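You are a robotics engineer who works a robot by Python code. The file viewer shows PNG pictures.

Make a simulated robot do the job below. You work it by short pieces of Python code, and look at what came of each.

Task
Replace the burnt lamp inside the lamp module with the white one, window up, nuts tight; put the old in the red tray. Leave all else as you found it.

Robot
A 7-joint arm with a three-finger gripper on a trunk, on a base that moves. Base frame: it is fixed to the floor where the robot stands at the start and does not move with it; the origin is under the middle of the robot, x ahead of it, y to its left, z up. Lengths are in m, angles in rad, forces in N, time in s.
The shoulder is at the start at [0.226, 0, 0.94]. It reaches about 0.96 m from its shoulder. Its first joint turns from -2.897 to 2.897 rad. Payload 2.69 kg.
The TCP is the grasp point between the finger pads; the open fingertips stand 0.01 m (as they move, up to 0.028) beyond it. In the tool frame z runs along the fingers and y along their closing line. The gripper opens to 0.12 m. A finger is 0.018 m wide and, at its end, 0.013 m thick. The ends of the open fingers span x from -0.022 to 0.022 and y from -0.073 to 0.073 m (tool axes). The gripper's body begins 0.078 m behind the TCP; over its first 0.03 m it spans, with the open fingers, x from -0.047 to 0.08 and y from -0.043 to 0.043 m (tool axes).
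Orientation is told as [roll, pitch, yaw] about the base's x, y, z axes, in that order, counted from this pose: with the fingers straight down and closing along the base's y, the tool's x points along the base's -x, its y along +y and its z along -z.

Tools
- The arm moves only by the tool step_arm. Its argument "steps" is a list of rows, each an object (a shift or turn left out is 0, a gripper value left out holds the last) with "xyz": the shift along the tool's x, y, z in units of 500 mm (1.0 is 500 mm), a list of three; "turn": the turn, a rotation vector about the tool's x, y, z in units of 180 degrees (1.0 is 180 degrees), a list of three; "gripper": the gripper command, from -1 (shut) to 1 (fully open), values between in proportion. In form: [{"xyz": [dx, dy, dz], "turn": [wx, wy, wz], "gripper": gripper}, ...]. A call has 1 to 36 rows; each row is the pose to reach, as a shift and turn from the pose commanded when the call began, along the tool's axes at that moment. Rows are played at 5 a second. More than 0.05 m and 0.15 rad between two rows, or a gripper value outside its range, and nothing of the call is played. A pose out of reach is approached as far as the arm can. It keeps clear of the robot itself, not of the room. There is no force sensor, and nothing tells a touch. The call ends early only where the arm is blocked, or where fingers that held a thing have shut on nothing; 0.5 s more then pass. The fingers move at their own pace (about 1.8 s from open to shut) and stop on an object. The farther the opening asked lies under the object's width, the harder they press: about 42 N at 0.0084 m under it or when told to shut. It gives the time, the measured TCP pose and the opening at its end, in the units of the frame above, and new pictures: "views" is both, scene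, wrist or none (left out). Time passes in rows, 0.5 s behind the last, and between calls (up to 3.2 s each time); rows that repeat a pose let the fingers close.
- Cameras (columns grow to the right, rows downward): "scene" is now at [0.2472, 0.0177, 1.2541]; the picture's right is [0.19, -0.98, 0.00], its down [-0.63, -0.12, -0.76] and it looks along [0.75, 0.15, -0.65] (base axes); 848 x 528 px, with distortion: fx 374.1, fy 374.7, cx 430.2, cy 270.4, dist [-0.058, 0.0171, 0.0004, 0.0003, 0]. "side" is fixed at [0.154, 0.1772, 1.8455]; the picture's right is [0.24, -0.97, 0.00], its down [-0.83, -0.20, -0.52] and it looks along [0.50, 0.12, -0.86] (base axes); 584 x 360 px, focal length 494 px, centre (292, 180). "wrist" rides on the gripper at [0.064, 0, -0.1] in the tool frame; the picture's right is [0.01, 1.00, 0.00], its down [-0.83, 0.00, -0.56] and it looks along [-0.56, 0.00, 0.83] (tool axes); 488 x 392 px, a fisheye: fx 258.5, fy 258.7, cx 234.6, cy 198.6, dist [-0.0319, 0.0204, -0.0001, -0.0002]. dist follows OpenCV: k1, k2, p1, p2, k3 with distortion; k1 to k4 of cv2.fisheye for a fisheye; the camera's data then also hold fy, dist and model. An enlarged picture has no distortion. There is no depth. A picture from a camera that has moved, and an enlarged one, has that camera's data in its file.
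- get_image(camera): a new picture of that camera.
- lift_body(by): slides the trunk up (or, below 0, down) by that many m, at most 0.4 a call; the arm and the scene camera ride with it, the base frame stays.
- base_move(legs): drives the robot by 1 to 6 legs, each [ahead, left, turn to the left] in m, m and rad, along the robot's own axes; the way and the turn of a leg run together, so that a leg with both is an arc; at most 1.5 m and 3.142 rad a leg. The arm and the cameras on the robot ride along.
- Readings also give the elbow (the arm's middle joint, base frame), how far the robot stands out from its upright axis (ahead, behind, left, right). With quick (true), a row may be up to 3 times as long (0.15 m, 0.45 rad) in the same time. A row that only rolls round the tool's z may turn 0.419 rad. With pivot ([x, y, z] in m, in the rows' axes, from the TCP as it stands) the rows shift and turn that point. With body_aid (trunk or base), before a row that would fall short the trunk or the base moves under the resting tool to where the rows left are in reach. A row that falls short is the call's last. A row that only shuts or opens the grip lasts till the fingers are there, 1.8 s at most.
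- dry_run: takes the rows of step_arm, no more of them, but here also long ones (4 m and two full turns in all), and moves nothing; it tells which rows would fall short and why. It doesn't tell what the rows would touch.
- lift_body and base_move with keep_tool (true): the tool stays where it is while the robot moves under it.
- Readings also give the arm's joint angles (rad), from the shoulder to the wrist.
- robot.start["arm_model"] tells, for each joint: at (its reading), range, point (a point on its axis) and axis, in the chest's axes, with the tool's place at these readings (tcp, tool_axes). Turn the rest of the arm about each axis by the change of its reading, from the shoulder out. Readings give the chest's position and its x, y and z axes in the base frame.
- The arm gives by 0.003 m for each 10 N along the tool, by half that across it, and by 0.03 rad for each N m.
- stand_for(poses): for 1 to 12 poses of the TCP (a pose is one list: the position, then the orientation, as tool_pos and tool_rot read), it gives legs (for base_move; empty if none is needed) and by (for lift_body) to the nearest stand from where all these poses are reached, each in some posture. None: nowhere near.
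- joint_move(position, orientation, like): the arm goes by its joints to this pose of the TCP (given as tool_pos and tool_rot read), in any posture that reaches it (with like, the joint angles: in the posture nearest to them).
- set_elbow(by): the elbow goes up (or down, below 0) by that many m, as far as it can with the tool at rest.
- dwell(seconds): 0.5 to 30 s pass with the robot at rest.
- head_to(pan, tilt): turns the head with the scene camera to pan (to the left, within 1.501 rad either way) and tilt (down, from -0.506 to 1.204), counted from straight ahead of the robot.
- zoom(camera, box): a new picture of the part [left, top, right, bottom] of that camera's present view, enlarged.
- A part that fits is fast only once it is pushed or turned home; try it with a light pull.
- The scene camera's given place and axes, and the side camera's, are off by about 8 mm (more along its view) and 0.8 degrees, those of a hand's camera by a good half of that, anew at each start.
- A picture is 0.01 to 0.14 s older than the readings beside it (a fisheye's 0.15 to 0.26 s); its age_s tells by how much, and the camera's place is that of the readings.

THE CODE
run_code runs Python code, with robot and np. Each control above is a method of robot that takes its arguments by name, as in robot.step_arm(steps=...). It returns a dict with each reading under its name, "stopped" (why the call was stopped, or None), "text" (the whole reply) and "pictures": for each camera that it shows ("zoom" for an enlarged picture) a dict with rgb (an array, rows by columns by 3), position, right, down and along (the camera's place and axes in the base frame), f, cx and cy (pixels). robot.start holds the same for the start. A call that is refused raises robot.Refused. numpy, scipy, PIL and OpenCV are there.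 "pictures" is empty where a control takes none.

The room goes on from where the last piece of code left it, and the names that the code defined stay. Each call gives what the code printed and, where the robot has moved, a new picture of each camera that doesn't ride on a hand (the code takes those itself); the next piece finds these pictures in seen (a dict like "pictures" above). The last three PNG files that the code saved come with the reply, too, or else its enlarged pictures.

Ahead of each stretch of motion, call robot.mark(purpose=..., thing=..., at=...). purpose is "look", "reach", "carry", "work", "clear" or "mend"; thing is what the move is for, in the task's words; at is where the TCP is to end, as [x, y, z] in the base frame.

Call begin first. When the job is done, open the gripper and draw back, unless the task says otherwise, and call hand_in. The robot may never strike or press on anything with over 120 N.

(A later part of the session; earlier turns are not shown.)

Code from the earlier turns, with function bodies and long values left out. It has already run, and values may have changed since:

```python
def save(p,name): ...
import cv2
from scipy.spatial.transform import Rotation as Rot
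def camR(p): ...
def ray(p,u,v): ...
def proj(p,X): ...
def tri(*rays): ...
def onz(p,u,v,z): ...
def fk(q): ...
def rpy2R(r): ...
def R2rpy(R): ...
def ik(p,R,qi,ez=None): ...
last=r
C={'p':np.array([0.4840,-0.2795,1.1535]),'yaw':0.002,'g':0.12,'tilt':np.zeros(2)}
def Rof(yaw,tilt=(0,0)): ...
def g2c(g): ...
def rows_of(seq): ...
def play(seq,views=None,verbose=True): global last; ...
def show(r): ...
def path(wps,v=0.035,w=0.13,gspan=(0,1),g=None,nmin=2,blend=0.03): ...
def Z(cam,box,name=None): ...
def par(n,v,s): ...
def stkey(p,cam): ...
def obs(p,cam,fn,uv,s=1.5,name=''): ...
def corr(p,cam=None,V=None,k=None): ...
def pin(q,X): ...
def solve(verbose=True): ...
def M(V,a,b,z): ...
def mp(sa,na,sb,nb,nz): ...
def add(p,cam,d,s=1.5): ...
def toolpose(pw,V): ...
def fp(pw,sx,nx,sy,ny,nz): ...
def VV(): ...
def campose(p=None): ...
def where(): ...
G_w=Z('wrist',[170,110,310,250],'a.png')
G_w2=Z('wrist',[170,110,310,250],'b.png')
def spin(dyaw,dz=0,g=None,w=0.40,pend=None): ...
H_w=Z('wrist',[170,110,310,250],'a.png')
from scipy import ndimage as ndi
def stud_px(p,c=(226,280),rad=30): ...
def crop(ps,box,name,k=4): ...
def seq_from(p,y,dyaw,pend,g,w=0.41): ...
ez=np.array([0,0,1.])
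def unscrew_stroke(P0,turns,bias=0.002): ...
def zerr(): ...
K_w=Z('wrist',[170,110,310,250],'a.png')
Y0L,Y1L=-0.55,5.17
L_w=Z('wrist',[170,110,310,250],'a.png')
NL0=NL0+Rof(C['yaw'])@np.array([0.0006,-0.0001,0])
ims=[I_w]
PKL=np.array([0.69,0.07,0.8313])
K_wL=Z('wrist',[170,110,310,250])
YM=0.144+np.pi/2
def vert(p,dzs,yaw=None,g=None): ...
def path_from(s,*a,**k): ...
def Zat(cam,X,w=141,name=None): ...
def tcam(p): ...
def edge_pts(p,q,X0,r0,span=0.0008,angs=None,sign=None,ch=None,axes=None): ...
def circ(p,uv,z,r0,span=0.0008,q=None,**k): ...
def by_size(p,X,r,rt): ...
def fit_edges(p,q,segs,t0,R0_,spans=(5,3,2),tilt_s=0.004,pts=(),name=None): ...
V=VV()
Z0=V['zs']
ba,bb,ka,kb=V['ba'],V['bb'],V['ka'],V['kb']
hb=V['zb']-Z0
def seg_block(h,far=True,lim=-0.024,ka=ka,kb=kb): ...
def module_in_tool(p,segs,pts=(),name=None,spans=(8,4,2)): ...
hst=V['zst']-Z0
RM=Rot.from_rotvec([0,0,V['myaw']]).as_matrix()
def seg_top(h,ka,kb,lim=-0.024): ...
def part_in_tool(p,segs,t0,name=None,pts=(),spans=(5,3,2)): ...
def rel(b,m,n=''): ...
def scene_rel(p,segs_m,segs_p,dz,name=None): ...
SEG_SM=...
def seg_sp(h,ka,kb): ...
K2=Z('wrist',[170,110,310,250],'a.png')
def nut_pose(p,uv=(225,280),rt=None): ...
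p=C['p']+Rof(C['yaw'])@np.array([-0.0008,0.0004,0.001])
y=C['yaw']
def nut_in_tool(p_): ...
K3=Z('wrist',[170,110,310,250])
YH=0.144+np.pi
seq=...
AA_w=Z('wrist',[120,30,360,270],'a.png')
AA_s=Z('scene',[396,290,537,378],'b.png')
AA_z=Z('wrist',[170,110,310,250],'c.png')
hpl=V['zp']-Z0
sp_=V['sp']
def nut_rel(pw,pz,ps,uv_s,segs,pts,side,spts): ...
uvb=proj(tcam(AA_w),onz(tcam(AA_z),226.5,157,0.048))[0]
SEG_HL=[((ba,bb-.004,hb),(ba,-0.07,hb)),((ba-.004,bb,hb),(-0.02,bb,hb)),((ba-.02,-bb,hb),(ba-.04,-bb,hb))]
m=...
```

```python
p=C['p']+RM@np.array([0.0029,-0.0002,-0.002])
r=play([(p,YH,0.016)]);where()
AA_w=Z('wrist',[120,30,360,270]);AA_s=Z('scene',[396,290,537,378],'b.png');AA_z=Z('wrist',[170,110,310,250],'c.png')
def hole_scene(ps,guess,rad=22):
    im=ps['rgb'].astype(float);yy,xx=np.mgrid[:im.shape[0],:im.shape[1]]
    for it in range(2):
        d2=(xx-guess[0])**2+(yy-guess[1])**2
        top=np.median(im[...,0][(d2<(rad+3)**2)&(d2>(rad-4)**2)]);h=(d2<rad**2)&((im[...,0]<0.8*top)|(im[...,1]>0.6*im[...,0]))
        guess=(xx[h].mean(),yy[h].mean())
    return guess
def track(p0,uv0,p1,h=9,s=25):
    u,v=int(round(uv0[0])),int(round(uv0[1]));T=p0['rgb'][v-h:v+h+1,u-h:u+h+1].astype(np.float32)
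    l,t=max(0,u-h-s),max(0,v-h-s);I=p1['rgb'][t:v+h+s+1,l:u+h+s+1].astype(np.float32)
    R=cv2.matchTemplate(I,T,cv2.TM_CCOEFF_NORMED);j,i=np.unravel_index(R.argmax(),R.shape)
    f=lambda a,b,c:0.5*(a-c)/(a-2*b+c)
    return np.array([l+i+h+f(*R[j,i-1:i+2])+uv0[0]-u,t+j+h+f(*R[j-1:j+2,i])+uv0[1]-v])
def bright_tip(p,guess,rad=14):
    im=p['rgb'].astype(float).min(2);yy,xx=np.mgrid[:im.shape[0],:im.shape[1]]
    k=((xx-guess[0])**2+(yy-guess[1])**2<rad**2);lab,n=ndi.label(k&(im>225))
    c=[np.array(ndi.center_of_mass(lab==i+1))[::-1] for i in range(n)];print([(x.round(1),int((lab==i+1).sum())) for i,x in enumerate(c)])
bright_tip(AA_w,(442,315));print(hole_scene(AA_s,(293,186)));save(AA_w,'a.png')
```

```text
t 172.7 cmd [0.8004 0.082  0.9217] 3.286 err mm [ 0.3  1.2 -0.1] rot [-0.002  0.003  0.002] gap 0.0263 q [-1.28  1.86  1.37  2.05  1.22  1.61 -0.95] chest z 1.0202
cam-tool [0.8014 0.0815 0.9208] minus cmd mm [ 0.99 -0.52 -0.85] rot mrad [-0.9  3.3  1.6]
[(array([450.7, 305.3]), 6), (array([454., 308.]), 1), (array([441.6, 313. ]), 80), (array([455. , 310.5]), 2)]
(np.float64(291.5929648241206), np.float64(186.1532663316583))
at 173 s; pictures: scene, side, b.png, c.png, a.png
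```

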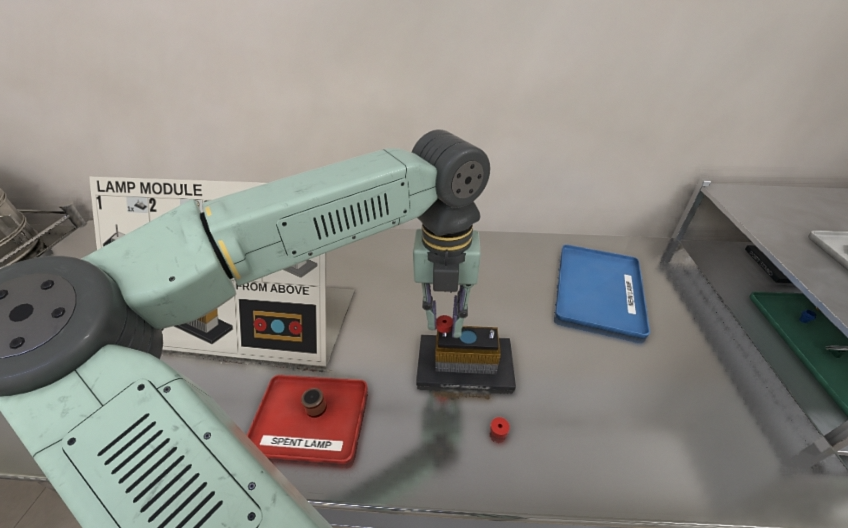

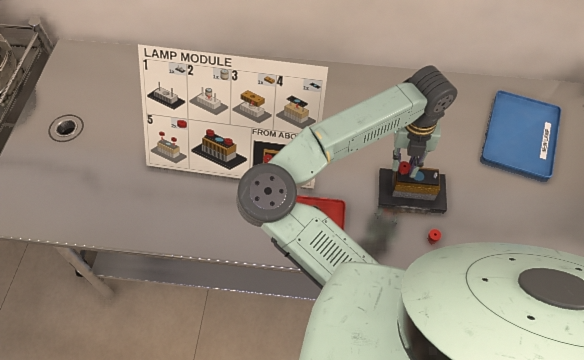

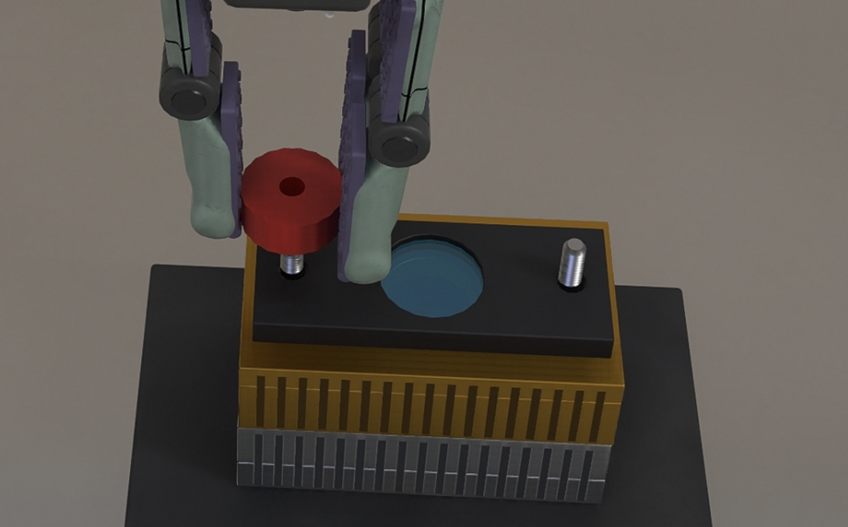

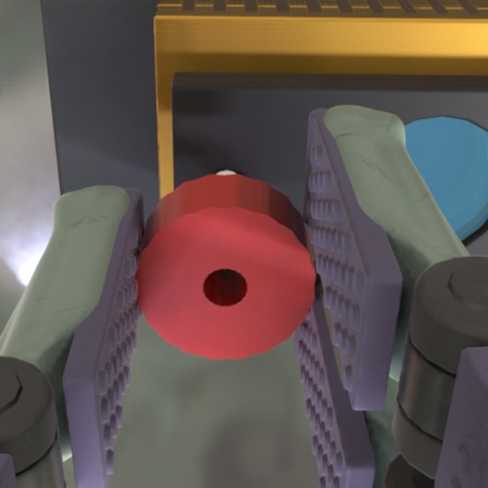

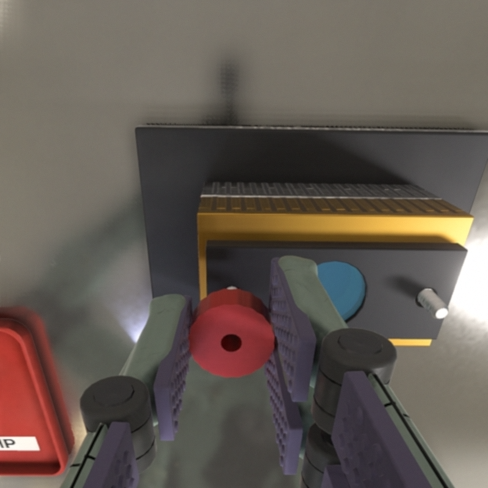

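```python
uvb=proj(tcam(AA_w),onz(tcam(AA_z),225.5,169.5,0.048))[0]
X,m=nut_rel(AA_w,AA_z,AA_s,(291.8,186.3),SEG_HL,[((0,-sp_,hst),(441.6,313.3)),((0.003,sp_,hpl),uvb)],1,[((0,-sp_,hst),(575,244.5))])
assert np.abs(X[:2]).max()<0.0016
p=C['p']-RM@np.array([X[0],X[1],0])*0.8
gap=X[2]-0.0157
r=play(vert(p,[-gap*0.4,-gap,-gap-0.002,-gap-0.004]));where()
AB_w=Z('wrist',[120,30,360,270],'a.png');AB_s=Z('scene',[396,290,537,378],'b.png');AB_z=Z('wrist',[170,110,310,250],'c.png')
bright_tip(AB_w,(450,322));print(hole_scene(AB_s,(292,203)));nut_in_tool(AB_z)
```

```text
module origin in tool mm [ 0.57 37.32 81.2 ] axis [-0.0111  0.0034 -0.9999] long [ 0.0059 -1.     -0.0034] res 0.09 62
nut in tool (None, (np.float64(224.69), np.float64(286.78), 1342, 305)) [-1.28  0.04 14.58]
nut top from stud tip mm: two views [-0.97  0.3  18.78] [0.0001, 0.0001] wrist only [-1.33  0.34 18.36]
t 173.7 cmd [0.8012 0.0818 0.9146] 3.286 err mm [-0.5 -0.1  0.5] rot [-0.     0.003  0.002] gap 0.0263 q [-1.27  1.86  1.38  2.05  1.23  1.6  -0.95] chest z 1.0204
cam-tool [0.802  0.0814 0.9164] minus cmd mm [ 0.75 -0.47  1.82] rot mrad [-1.8  4.7 -0. ]
[(array([455., 309.]), 1), (array([457.5, 311. ]), 6), (array([460., 313.]), 1), (array([442.6, 326. ]), 78)]
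(np.float64(294.18204488778053), np.float64(195.50124688279303))
nut in tool (None, (np.float64(224.68), np.float64(286.86), 1337, 305)) [-1.32  0.03 14.62]
at 174 s; pictures: scene, side, a.png, b.png, c.png
```

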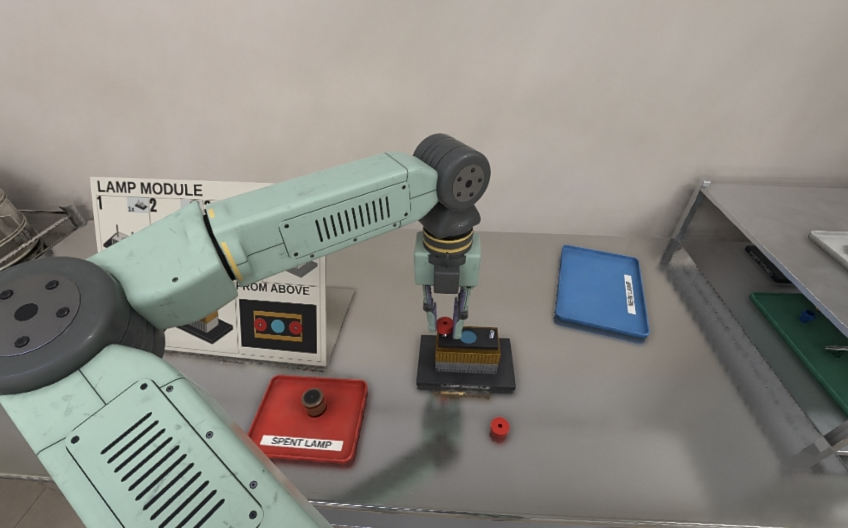

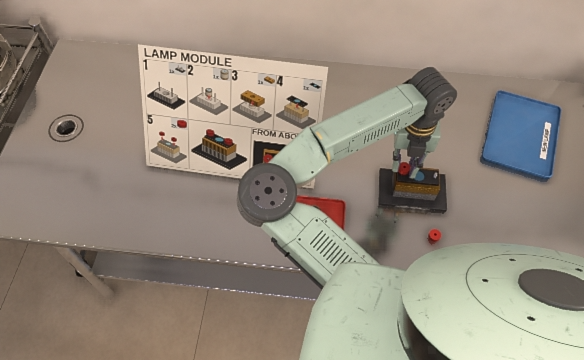

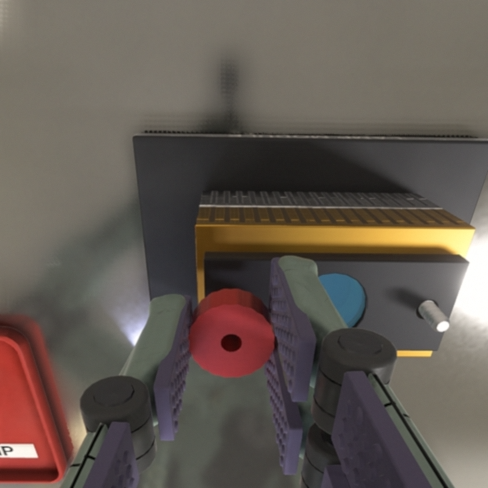

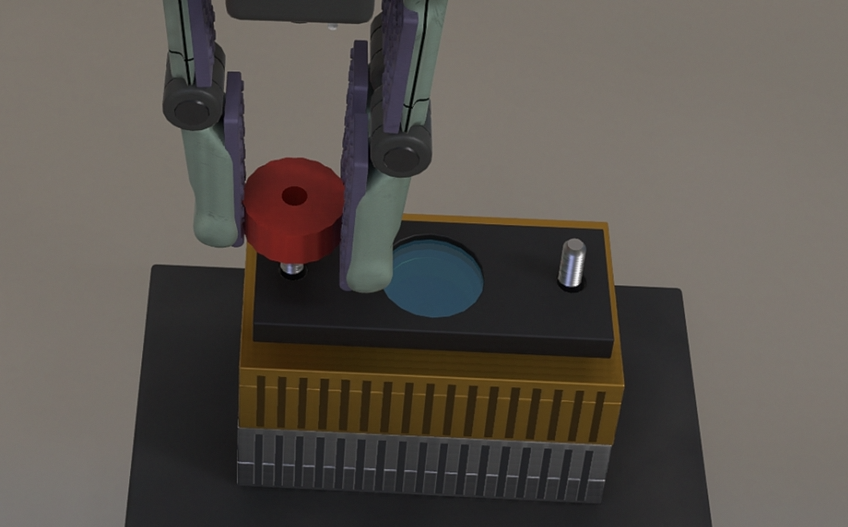

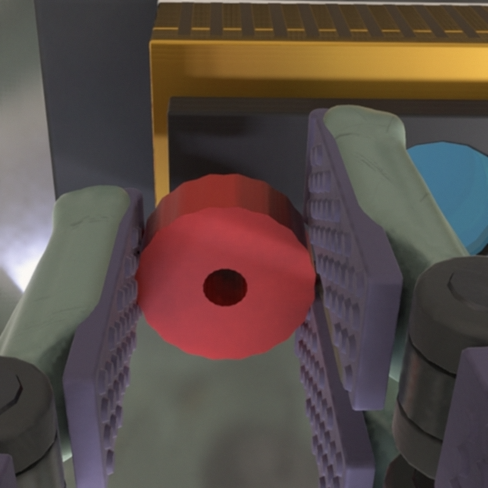

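```python
X,m=nut_rel(AB_w,AB_z,AB_s,(294.3,195.7),SEG_HL,[((0,-sp_,hst),(442.6,326.2))],1,[((0,-sp_,hst),(575,244.5))])
AB_d=Z('side',[375,145,435,182],'b.png')
crop([AA_s,AB_s],[230,140,360,290],'c.png',4)
```

```text
module origin in tool mm [-1.75 36.64 77.27] axis [-0.0067 -0.0006 -1.    ] long [-0.0033 -1.      0.0006] res 0.43 63
nut in tool (None, (np.float64(224.68), np.float64(286.86), 1337, 305)) [-1.32  0.03 14.62]
nut top from stud tip mm: two views [ 0.43 -0.53 13.53] [0.0001, 0.0001] wrist only [ 0.97 -0.59 14.51]
at 174 s; pictures: a.png, b.png, c.png
```

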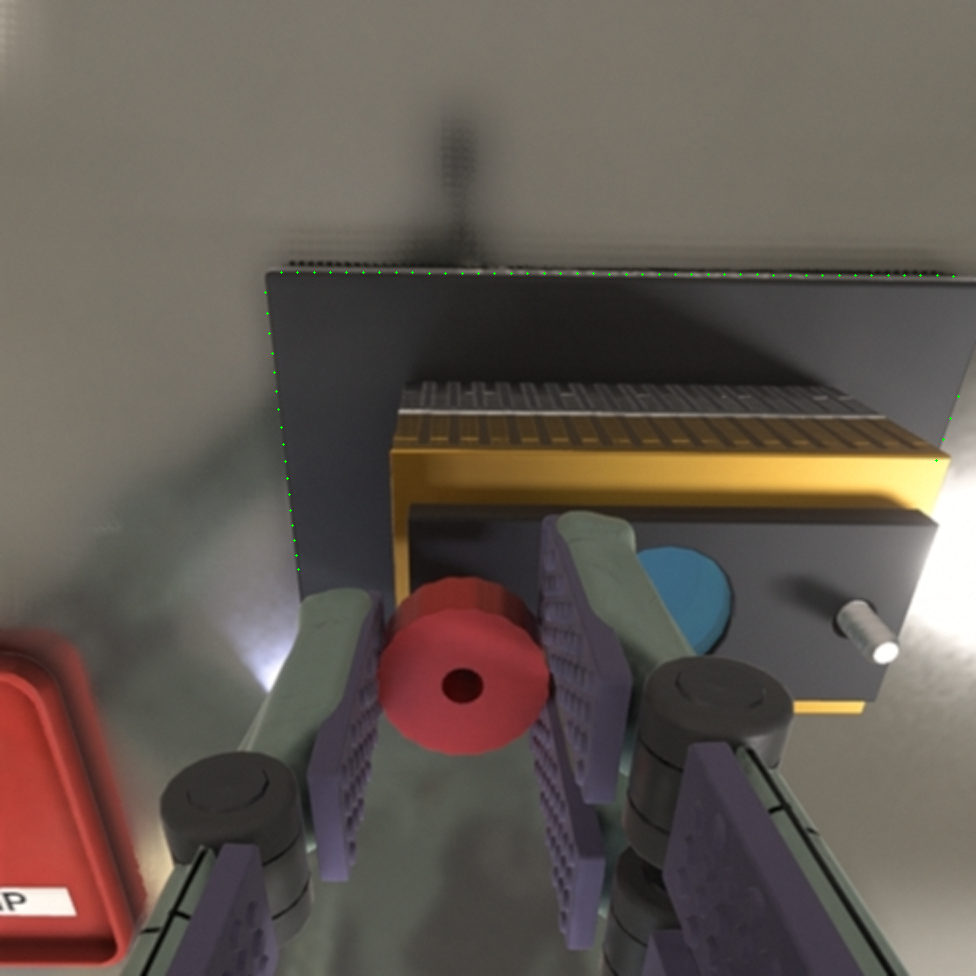

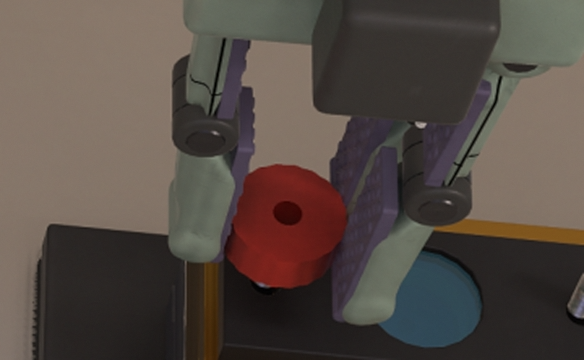

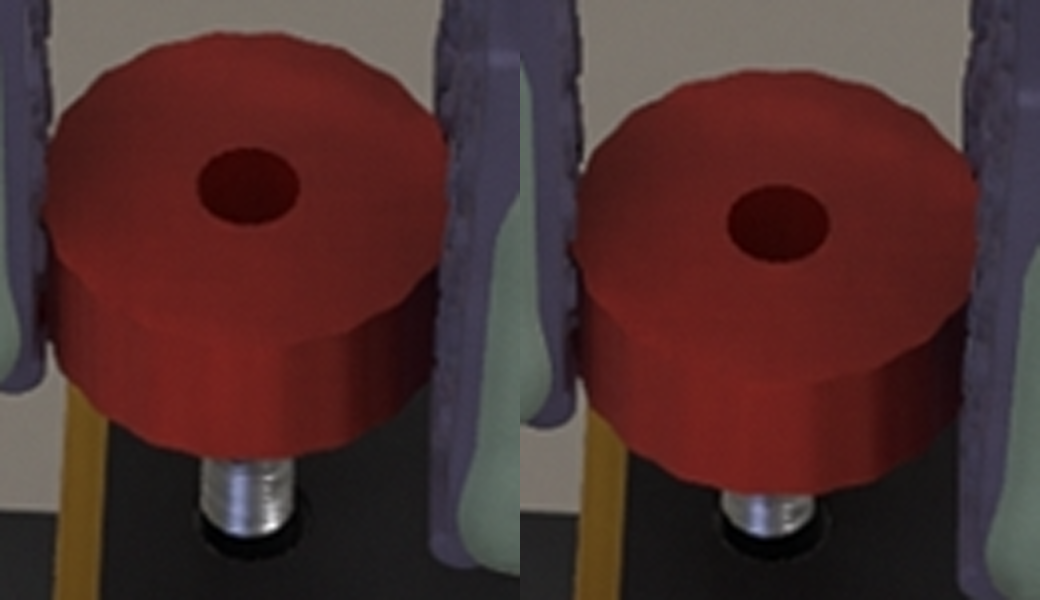

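```python
p=C['p']+RM@np.array([-0.0007,0.0006,0])
r=play(vert(p,[0.0003,-0.0015,-0.003]));where()
AB_w=Z('wrist',[120,30,360,270],'a.png');AB_s=Z('scene',[396,290,537,378],'b.png');AB_z=Z('wrist',[170,110,310,250],'c.png')
bright_tip(AB_w,(450,332));print(hole_scene(AB_s,(292,205)));nut_in_tool(AB_z)
```

```text
t 174.8 cmd [0.8004 0.0823 0.9116] 3.286 err mm [ 0.7 -0.4  0.7] rot [-0.002  0.003  0.002] gap 0.0263 q [-1.27  1.85  1.39  2.05  1.24  1.6  -0.95] chest z 1.0203
cam-tool [0.802  0.0819 0.9109] minus cmd mm [ 1.52 -0.47 -0.73] rot mrad [-1.3  3.6 -0.8]
[(array([452.4, 331.4]), 96)]
(np.float64(291.62068965517244), np.float64(208.34975369458127))
nut in tool (None, (np.float64(224.75), np.float64(286.99), 1329, 305)) [-1.31  0.03 14.61]
at 175 s; pictures: scene, side, a.png, b.png, c.png
```

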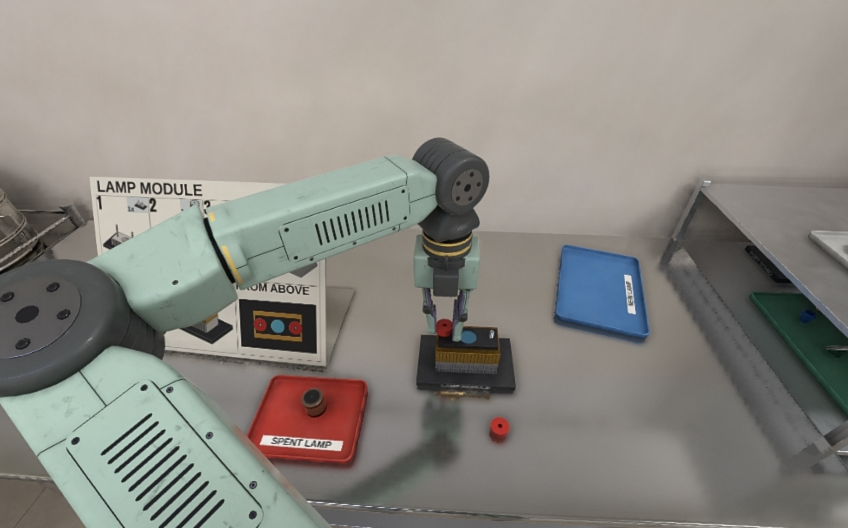

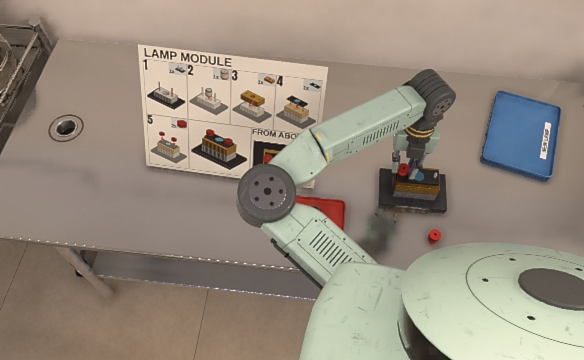

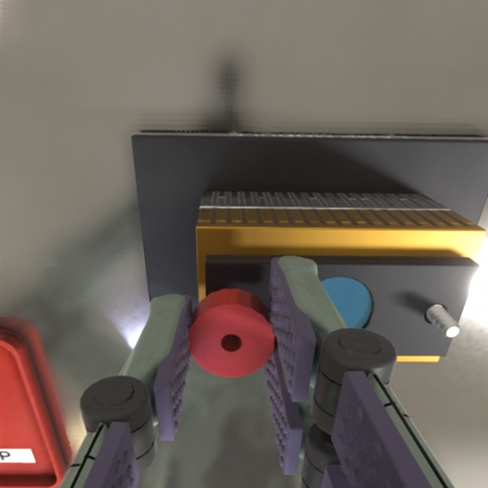

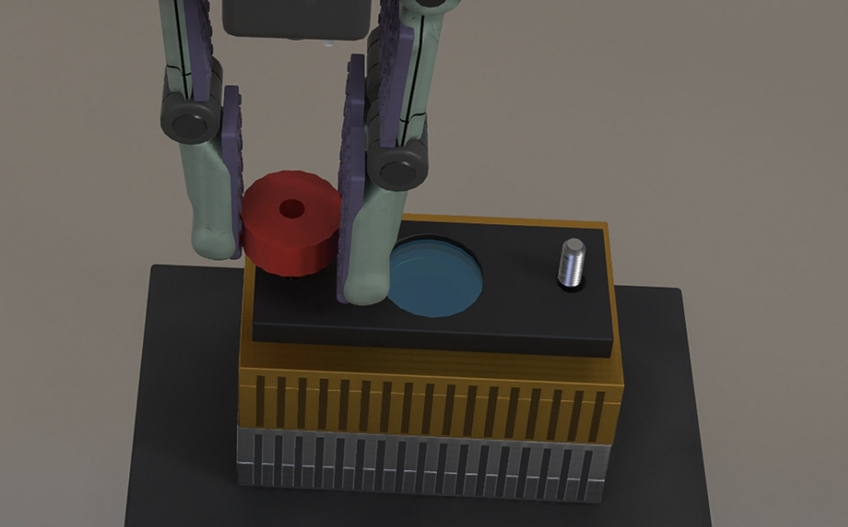

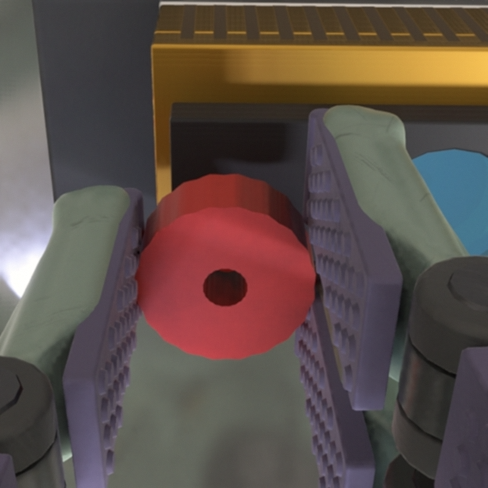

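```python
def spin_about(c0,c1,y0,y1,ecc,g,w=0.41):
    s=seq_from(c0,y0,y1-y0,np.array(c1),g,w)
    return [(p-Rof(y)@np.array([ecc[0],ecc[1],0]),y,g) for p,y,g in s]
ecc=(-0.0012,0.0)
c0=C['p']+Rof(YH)@np.array([*ecc,0])
NL1=np.array([0.7982,0.0818,0.9042])
robot.mark(purpose='work',thing='left nut',at=NL1.tolist())
seq=spin_about(c0,NL1+ez*0.0028,YH,Y1L,ecc,0.016,w=0.35)+spin_about(NL1+ez*0.0028,NL1+ez*0.0016,Y1L,Y0L,ecc,0.016)
r=play(seq);where()
AB_s=Z('scene',[396,290,537,378],'b.png');AB_z=Z('wrist',[170,110,310,250],'a.png');nut_in_tool(AB_z);crop([AB_z],[190,250,262,322],'c.png',4)
```

```text
t 179.5 cmd [0.7972 0.0824 0.9058] -0.55 err mm [ 0.6 -2.2  1.2] rot [-0.006 -0.009  0.002] gap 0.0261 q [-1.24  1.67  1.29  2.07  1.35  1.75  2.82] chest z 1.0192
cam-tool [0.7982 0.0812 0.9089] minus cmd mm [ 0.98 -1.18  3.06] rot mrad [ -5.3 -10.5   1.6]
nut in tool ((np.float64(225.86), np.float64(263.54), 303, 271), (np.float64(225.59), np.float64(274.68), 1369, 293)) [ 0.59  0.11 15.1 ]
at 180 s; pictures: scene, side, b.png, a.png, c.png
```

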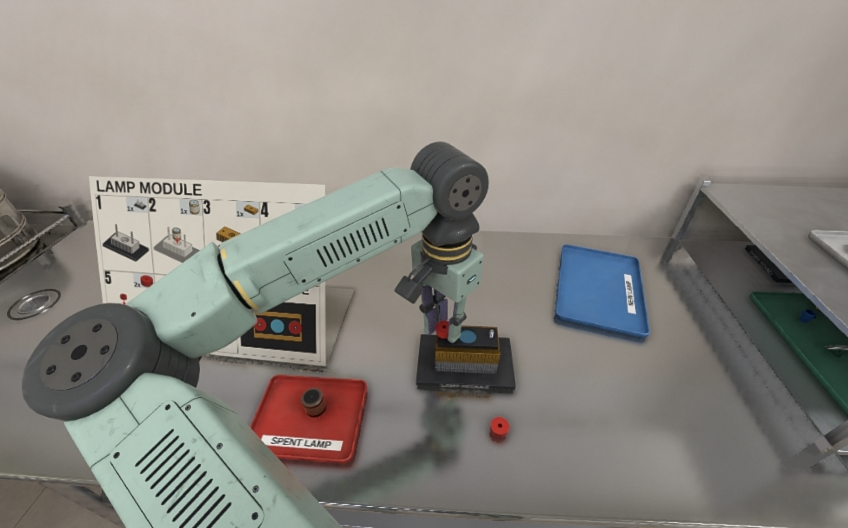

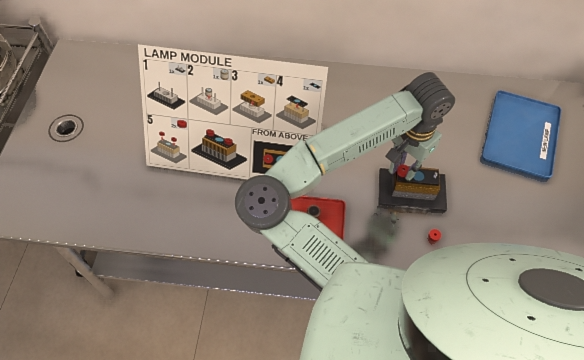

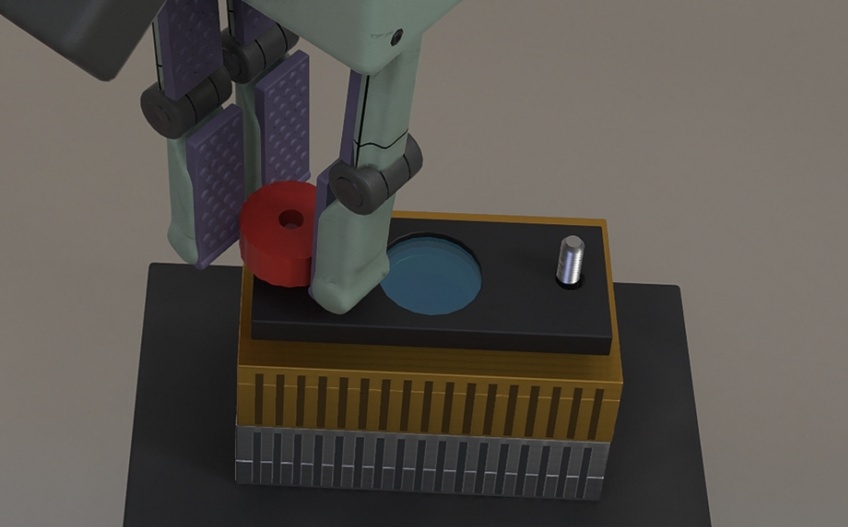

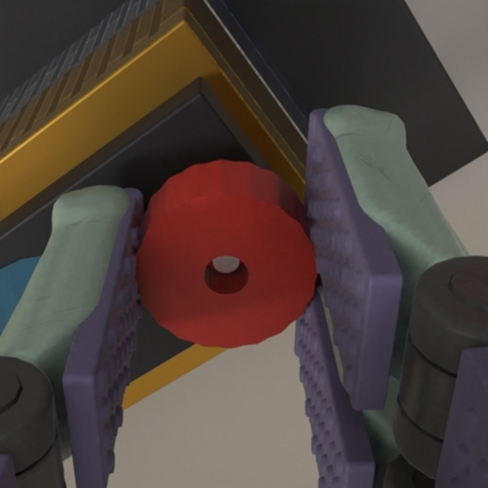

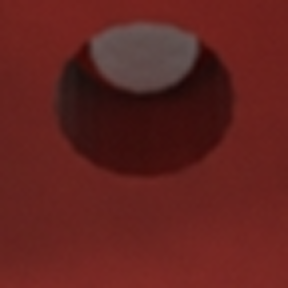

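```python
def depth(p):
    g,h=stud_px(p);im=p['rgb'].astype(float);u=int(round(h[0]))
    col=im[int(h[1])-22:int(h[1])+20,u-2:u+3,1].mean(1);i=int(np.argmin(np.gradient(col)[:36]));gr=np.gradient(col)
    di=0.5*(gr[i-1]-gr[i+1])/(gr[i-1]-2*gr[i]+gr[i+1])
    return int(h[1])-22+i+di-h[1]
D0=depth(G_w);print('ref',[round((D0-depth(x))/3.41,2) for x in (G_w,L_w,H_w,*ims,AB_z)])
def left_mm(p): return (D0-depth(p))/3.41
def screw_stroke(P0,rem,ya,yb,dy=None,bias=0.0003):
    dy=dy or (yb-ya);pa=P0+ez*0.001*rem;pb=pa-ez*(0.001*dy/2/np.pi+bias)
    seq=[(C['p'],C['yaw'],0.036)]+seq_from(C['p'],C['yaw'],yb-C['yaw'],pa,0.036)+[(pa,yb,0.016)]+seq_from(pa,yb,-dy,pb,0.016)
    r=play(seq);where();z=Z('wrist',[170,110,310,250],'a.png');nut_in_tool(z);print('left mm',round(left_mm(z),2));return z
NL1=np.array([0.7978,0.0818,0.9045])
rem=3.2;zs=[]
for i in range(3):
    z=screw_stroke(NL1,rem,Y0L,Y1L);zs.append(z);rem-=0.91
    if last['stopped'] or abs(left_mm(z)-rem)>0.4:break
crop(zs,[190,245,262,317],'c.png',4);AB_s=Z('scene',[396,290,537,378],'b.png')
```

```text
ref [np.float64(0.0), np.float64(-0.06), np.float64(1.02), np.float64(0.95), np.float64(1.84), np.float64(2.74), np.float64(3.72), np.float64(3.16)]
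t 187.8 cmd [0.7978 0.0818 0.9065] -0.55 err mm [0.7 0.5 1.2] rot [-0.001  0.003 -0.007] gap 0.0261 q [-1.24  1.7   1.31  2.07  1.33  1.73  2.84] chest z 1.0196
cam-tool [0.7979 0.0814 0.9065] minus cmd mm [ 0.14 -0.38  0.05] rot mrad [-1.5  2.1 -9.3]
nut in tool ((np.float64(225.15), np.float64(269.85), 412, 280), (np.float64(225.16), np.float64(279.07), 1364, 298)) [-0.4   0.04 15.39]
left mm 2.16
t 195.8 cmd [0.7978 0.0818 0.9056] -0.55 err mm [ 0.3 -1.5  0.4] rot [0.005 0.002 0.001] gap 0.0261 q [-1.24  1.7   1.31  2.07  1.33  1.74  2.83] chest z 1.0194
cam-tool [0.7976 0.0804 0.907 ] minus cmd mm [-0.18 -1.38  1.42] rot mrad [ 1.5 -0.8 -0.2]
nut in tool ((np.float64(224.69), np.float64(274.18), 474, 285), (np.float64(224.74), np.float64(281.45), 1361, 300)) [-0.36 -0.02 14.75]
left mm 1.26
t 204.1 cmd [0.7978 0.0818 0.9047] -0.55 err mm [-1.5  0.4  0.1] rot [ 0.001  0.003 -0.005] gap 0.0261 q [-1.24  1.66  1.3   2.07  1.35  1.76  2.83] chest z 1.022
cam-tool [0.7961 0.0818 0.9044] minus cmd mm [-1.7   0.01 -0.24] rot mrad [ 0.9  4.4 -6.6]
nut in tool ((np.float64(223.73), np.float64(283.87), 496, 295), (np.float64(223.44), np.float64(288.05), 1342, 306)) [-1.33 -0.17 14.3 ]
left mm 0.41
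at 204 s; pictures: scene, side, a.png, c.png, b.png
```

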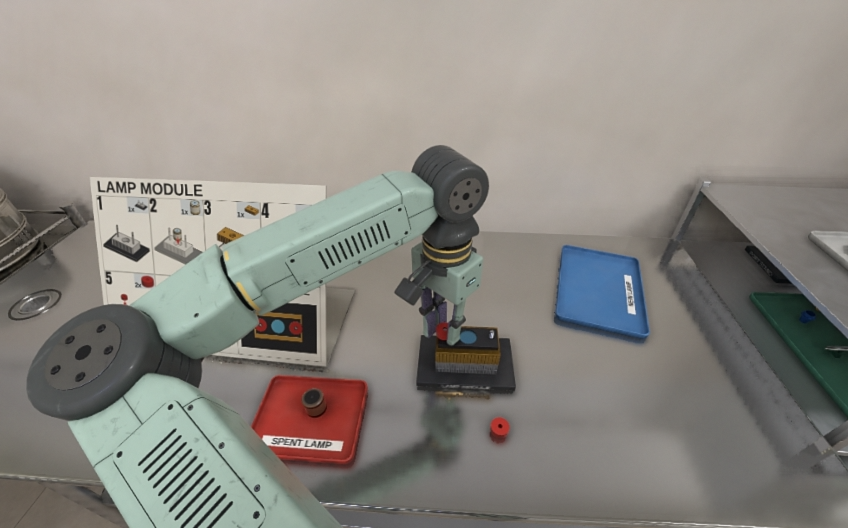

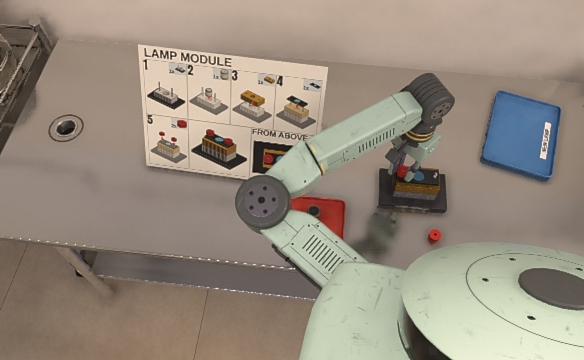

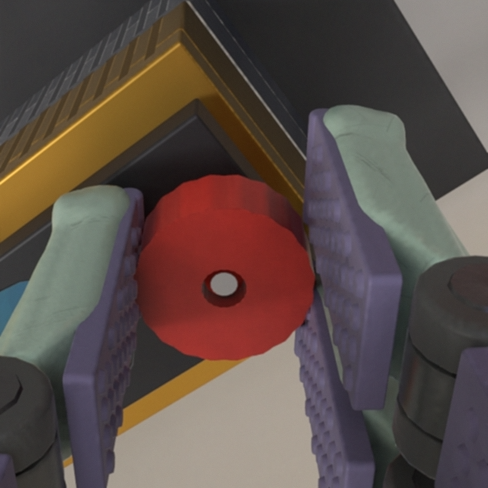

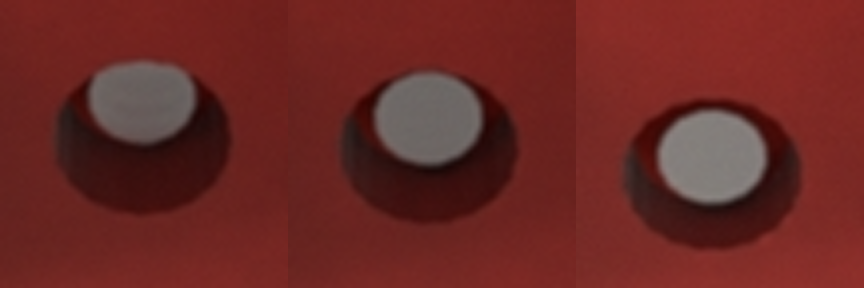

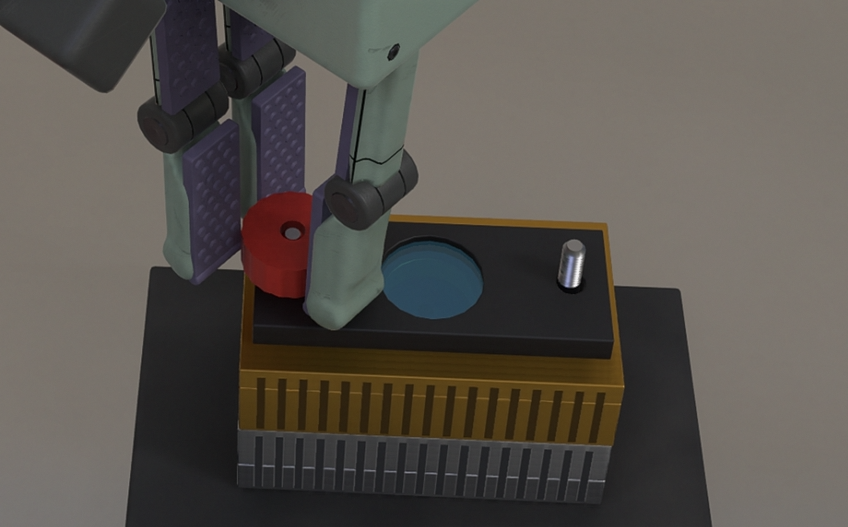

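```python
def last_stroke(P0,rem,yb,dy):
    pa=P0+ez*0.001*rem;pb=P0-ez*0.0002
    seq=[(C['p'],C['yaw'],0.036)]+seq_from(C['p'],C['yaw'],yb-C['yaw'],pa,0.036)+[(pa,yb,0.016)]
    st=[0.2];tail=[0.25,0.18,0.14,0.1,0.08];mid=dy-sum(st)-sum(tail);n=int(np.ceil(mid/0.4));st+=[mid/n]*n+tail
    seq+=[(pa+(pb-pa)*s/dy,yb-s,0.016) for s in np.cumsum(st)]
    r=play(seq);where();z=Z('wrist',[170,110,310,250],'a.png');nut_in_tool(z);print('left mm',round(left_mm(z),2));return z
z1=last_stroke(NL1,0.4,Y1L,2.6)
AB_s=Z('scene',[396,290,537,378],'b.png');print(last['joint angles'])
```

```text
t 211.3 cmd [0.7978 0.0818 0.9043] 2.57 err mm [ 0.8 -0.6  1.2] rot [-0.003 -0.001  0.003] gap 0.0261 q [-1.25  1.71  1.32  2.07  1.33  1.71 -0.29] chest z 1.0215
cam-tool [0.7994 0.0799 0.9045] minus cmd mm [ 1.6  -1.95  0.17] rot mrad [-0.6  0.   5.1]
nut in tool ((np.float64(223.56), np.float64(279.31), 521, 291), (np.float64(223.62), np.float64(282.38), 1279, 300)) [-0.49 -0.11 14.79]
left mm 0.1
[-1.248, 1.71, 1.323, 2.072, 1.328, 1.714, -0.288]
at 211 s; pictures: scene, side, a.png, b.png
```

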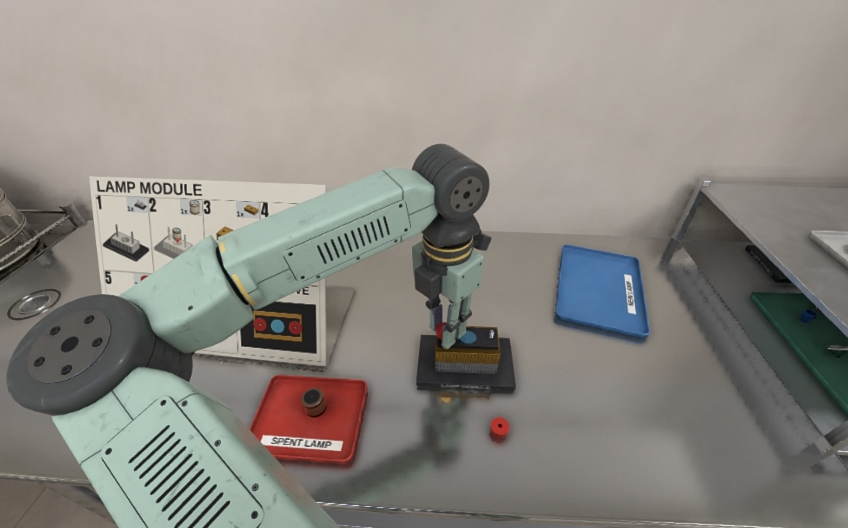

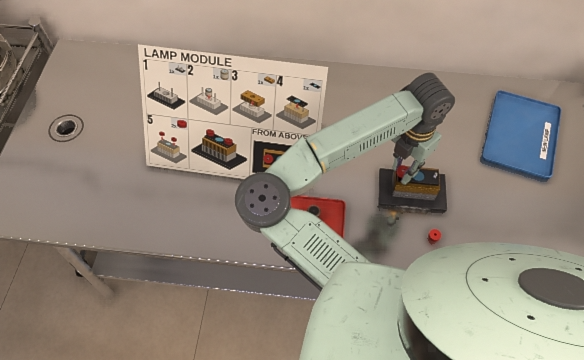

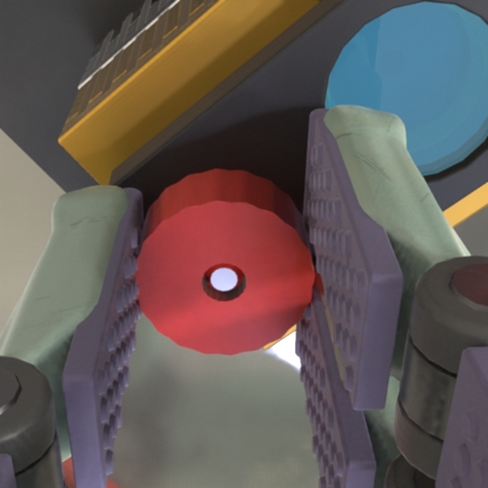

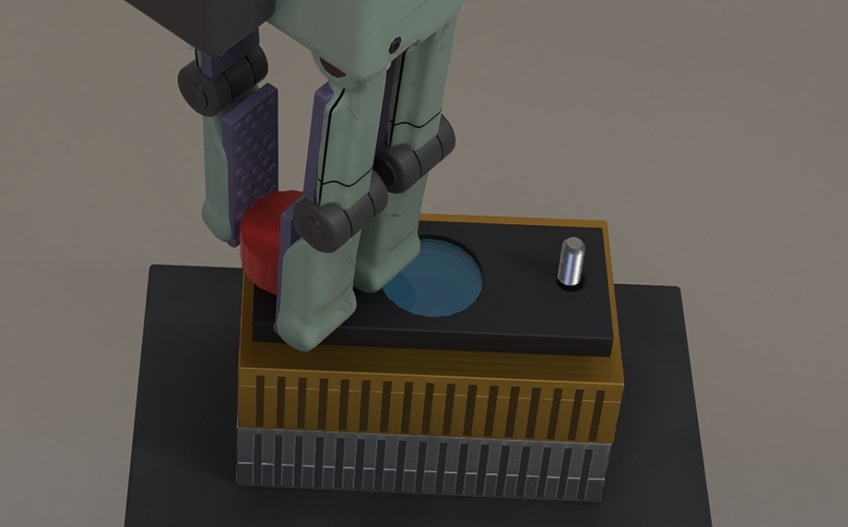

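```python
def phase(p,ns=(24,)):
    q=tcam(p);a,b,r_=nut_pose(p,stud_px(p)[1][:2])
    angs=np.r_[np.linspace(-1.0,1.0,120),np.pi+np.linspace(-1.0,1.0,120)]
    e=edge_pts(p,q,b,r_,0.0005,angs);P=np.array([onz(q,*x,0.0146) for x in e])-b
    th=np.arctan2(P[:,1],P[:,0]);rr=np.hypot(P[:,0],P[:,1]);out=[]
    for n in ns:
        A=np.c_[np.cos(n*th),np.sin(n*th),np.ones_like(th),np.cos(th),np.sin(th),np.cos(2*th),np.sin(2*th)]
        c=np.linalg.lstsq(A,rr,rcond=None)[0];out.append((n,round(float(np.hypot(c[0],c[1])*1000),3),round(float(np.arctan2(c[1],c[0])/n),3)))
    return out
o=phase(z1,range(14,30));print(o);NF=max(o,key=lambda x:x[1])[0];print(NF,phase(G_w,(NF,)),phase(G_w2,(NF,)),phase(H_w,(NF,)),phase(z1,(NF,)))
def lag():
    t,R=campose();a=Rot.from_matrix(R@Rof(C['yaw']).T).as_rotvec()[2];b=Rot.from_matrix(rpy2R(last['tool_rot'])@Rof(C['yaw']).T).as_rotvec()[2];return (a+b)/2
def nip(d=0.2):
    p=C['p'].copy();y=C['yaw'];r=play([(p,y-d/2,0.016),(p,y-d,0.016)]);where()
    z=Z('wrist',[170,110,310,250],'a.png');nut_in_tool(z);print('left',round(left_mm(z),2),'phase',phase(z,(NF,)),'lag',round(lag(),4));return z
z2=nip();AB_s=Z('scene',[396,290,537,378],'b.png')
```

```text
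[(14, 0.025, 0.183), (15, 0.024, -0.067), (16, 0.045, 0.078), (17, 0.024, -0.15), (18, 0.055, -0.084), (19, 0.021, 0.127), (20, 0.144, -0.092), (21, 0.014, 0.051), (22, 0.072, -0.09), (23, 0.012, -0.021), (24, 0.031, 0.063), (25, 0.011, -0.065), (26, 0.018, 0.033), (27, 0.01, -0.111), (28, 0.025, -0.047), (29, 0.011, 0.066)]
20 [(20, 0.126, 0.086)] [(20, 0.124, 0.083)] [(20, 0.127, 0.081)] [(20, 0.144, -0.092)]
t 212.2 cmd [0.7978 0.0818 0.9043] 2.37 err mm [ 0.7 -0.7  1.1] rot [-0.002 -0.002  0.003] gap 0.0261 q [-1.26  1.74  1.34  2.07  1.31  1.68 -0.08] chest z 1.022
cam-tool [0.7992 0.0798 0.9051] minus cmd mm [ 1.38 -2.04  0.82] rot mrad [-2.9 -3.3  1.6]
nut in tool ((np.float64(223.3), np.float64(279.49), 480, 291), (np.float64(223.59), np.float64(283.06), 1273, 301)) [-0.62 -0.2  14.99]
left 0.28 phase [(20, 0.127, -0.096)] lag 0.0023
at 212 s; pictures: scene, side, a.png, b.png
```

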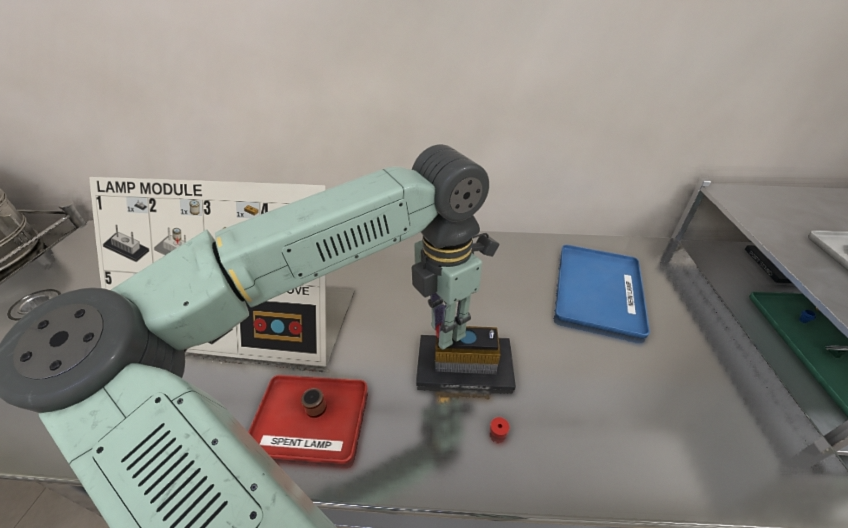

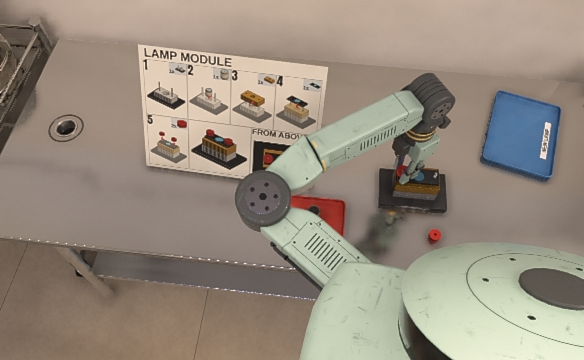

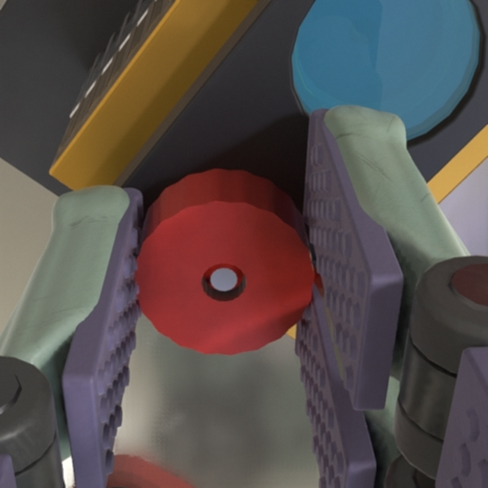

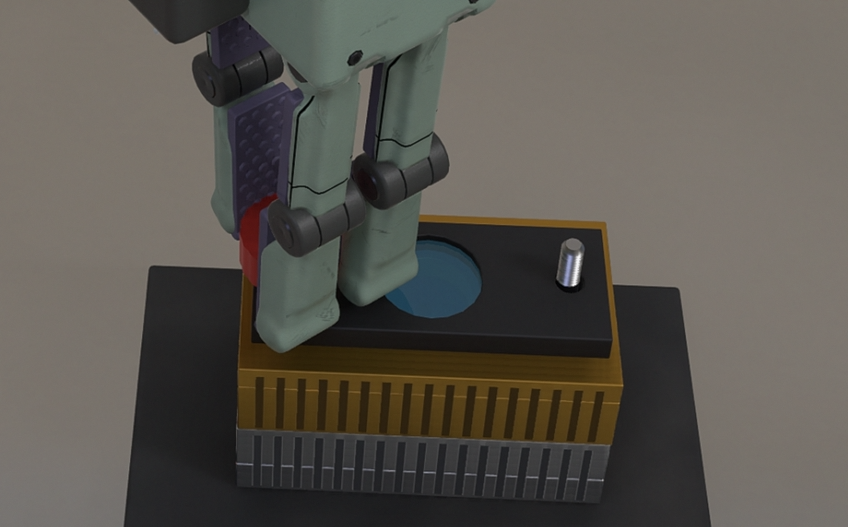

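```python
def dph(a,b): 
    P=2*np.pi/NF;return (a-b+P/2)%P-P/2
ph0=phase(z2,(NF,))[0][2]
for i in range(4):
    z2=nip(0.24);ph=phase(z2,(NF,))[0][2]
    if last['stopped'] or lag()>0.010 or abs(dph(ph,ph0))>0.025:break
AB_s=Z('scene',[396,290,537,378],'b.png');crop([G_w,z2],[190,245,262,317],'c.png',4)
```

```text
t 212.9 cmd [0.7978 0.0818 0.9043] 2.13 err mm [ 0.4 -0.3  1.1] rot [ 0.002 -0.001  0.011] gap 0.0261 q [-1.25  1.72  1.33  2.07  1.32  1.7   0.14] chest z 1.022
cam-tool [0.7992 0.0798 0.9043] minus cmd mm [ 1.42 -2.02  0.04] rot mrad [ 2.5  0.2 11. ]
nut in tool ((np.float64(224.04), np.float64(276.27), 460, 287), (np.float64(224.96), np.float64(280.38), 1212, 297)) [-0.02 -0.06 14.91]
left 0.39 phase [(20, 0.131, -0.141)] lag 0.011
at 213 s; pictures: scene, side, a.png, b.png, c.png
```

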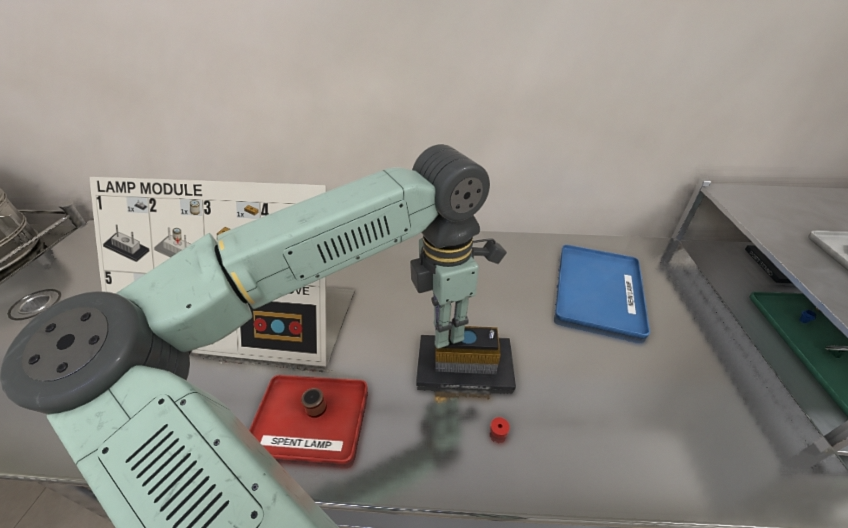

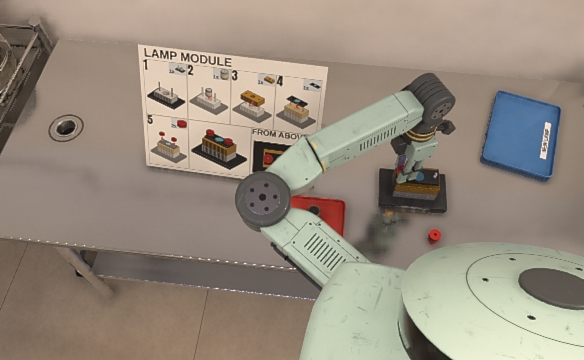

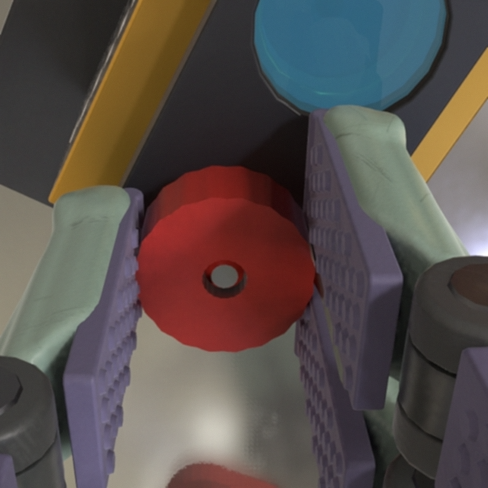

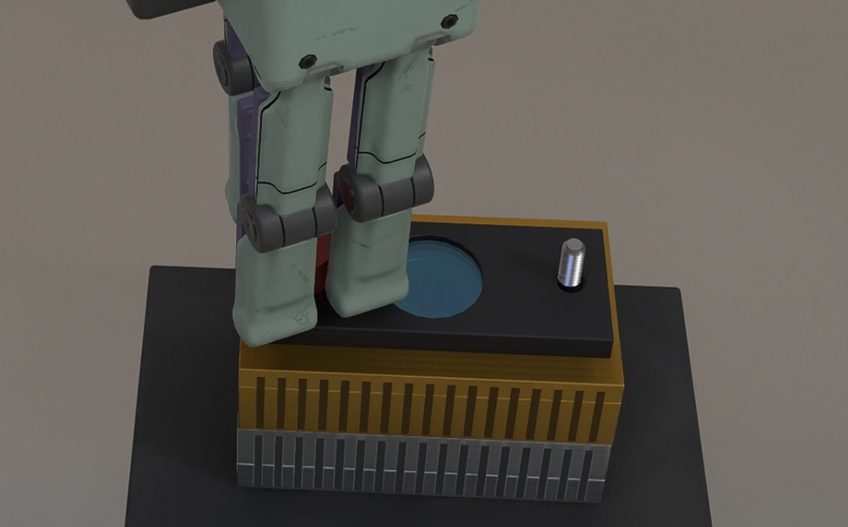

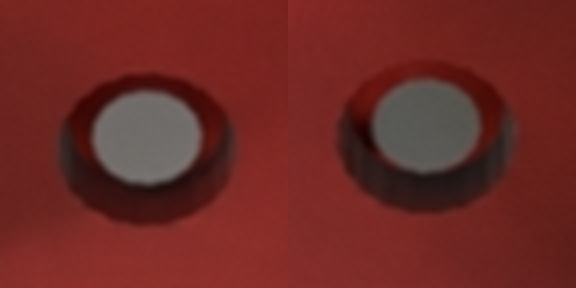

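```python
ph0=ph
z2=nip(0.2);ph=phase(z2,(NF,))[0][2];print('slip',dph(ph,ph0))
AB_s2=Z('scene',[396,290,537,378],'b.png');crop([G_w,z2],[190,245,262,317],'c.png',4)
```

```text
t 213.6 cmd [0.7978 0.0818 0.9043] 1.93 err mm [ 0.6 -0.6  1.1] rot [-0.006 -0.004  0.013] gap 0.0261 q [-1.25  1.7   1.32  2.07  1.33  1.72  0.34] chest z 1.022
cam-tool [0.7992 0.0793 0.905 ] minus cmd mm [ 1.37 -2.54  0.72] rot mrad [-3.4 -3.1 10.9]
nut in tool ((np.float64(225.4), np.float64(277.45), 469, 288), (np.float64(226.06), np.float64(280.46), 1353, 299)) [-0.23  0.13 14.89]
left 0.0 phase [(20, 0.124, 0.114)] lag 0.0119
slip -0.05915926535897931
at 214 s; pictures: scene, side, a.png, b.png, c.png
```

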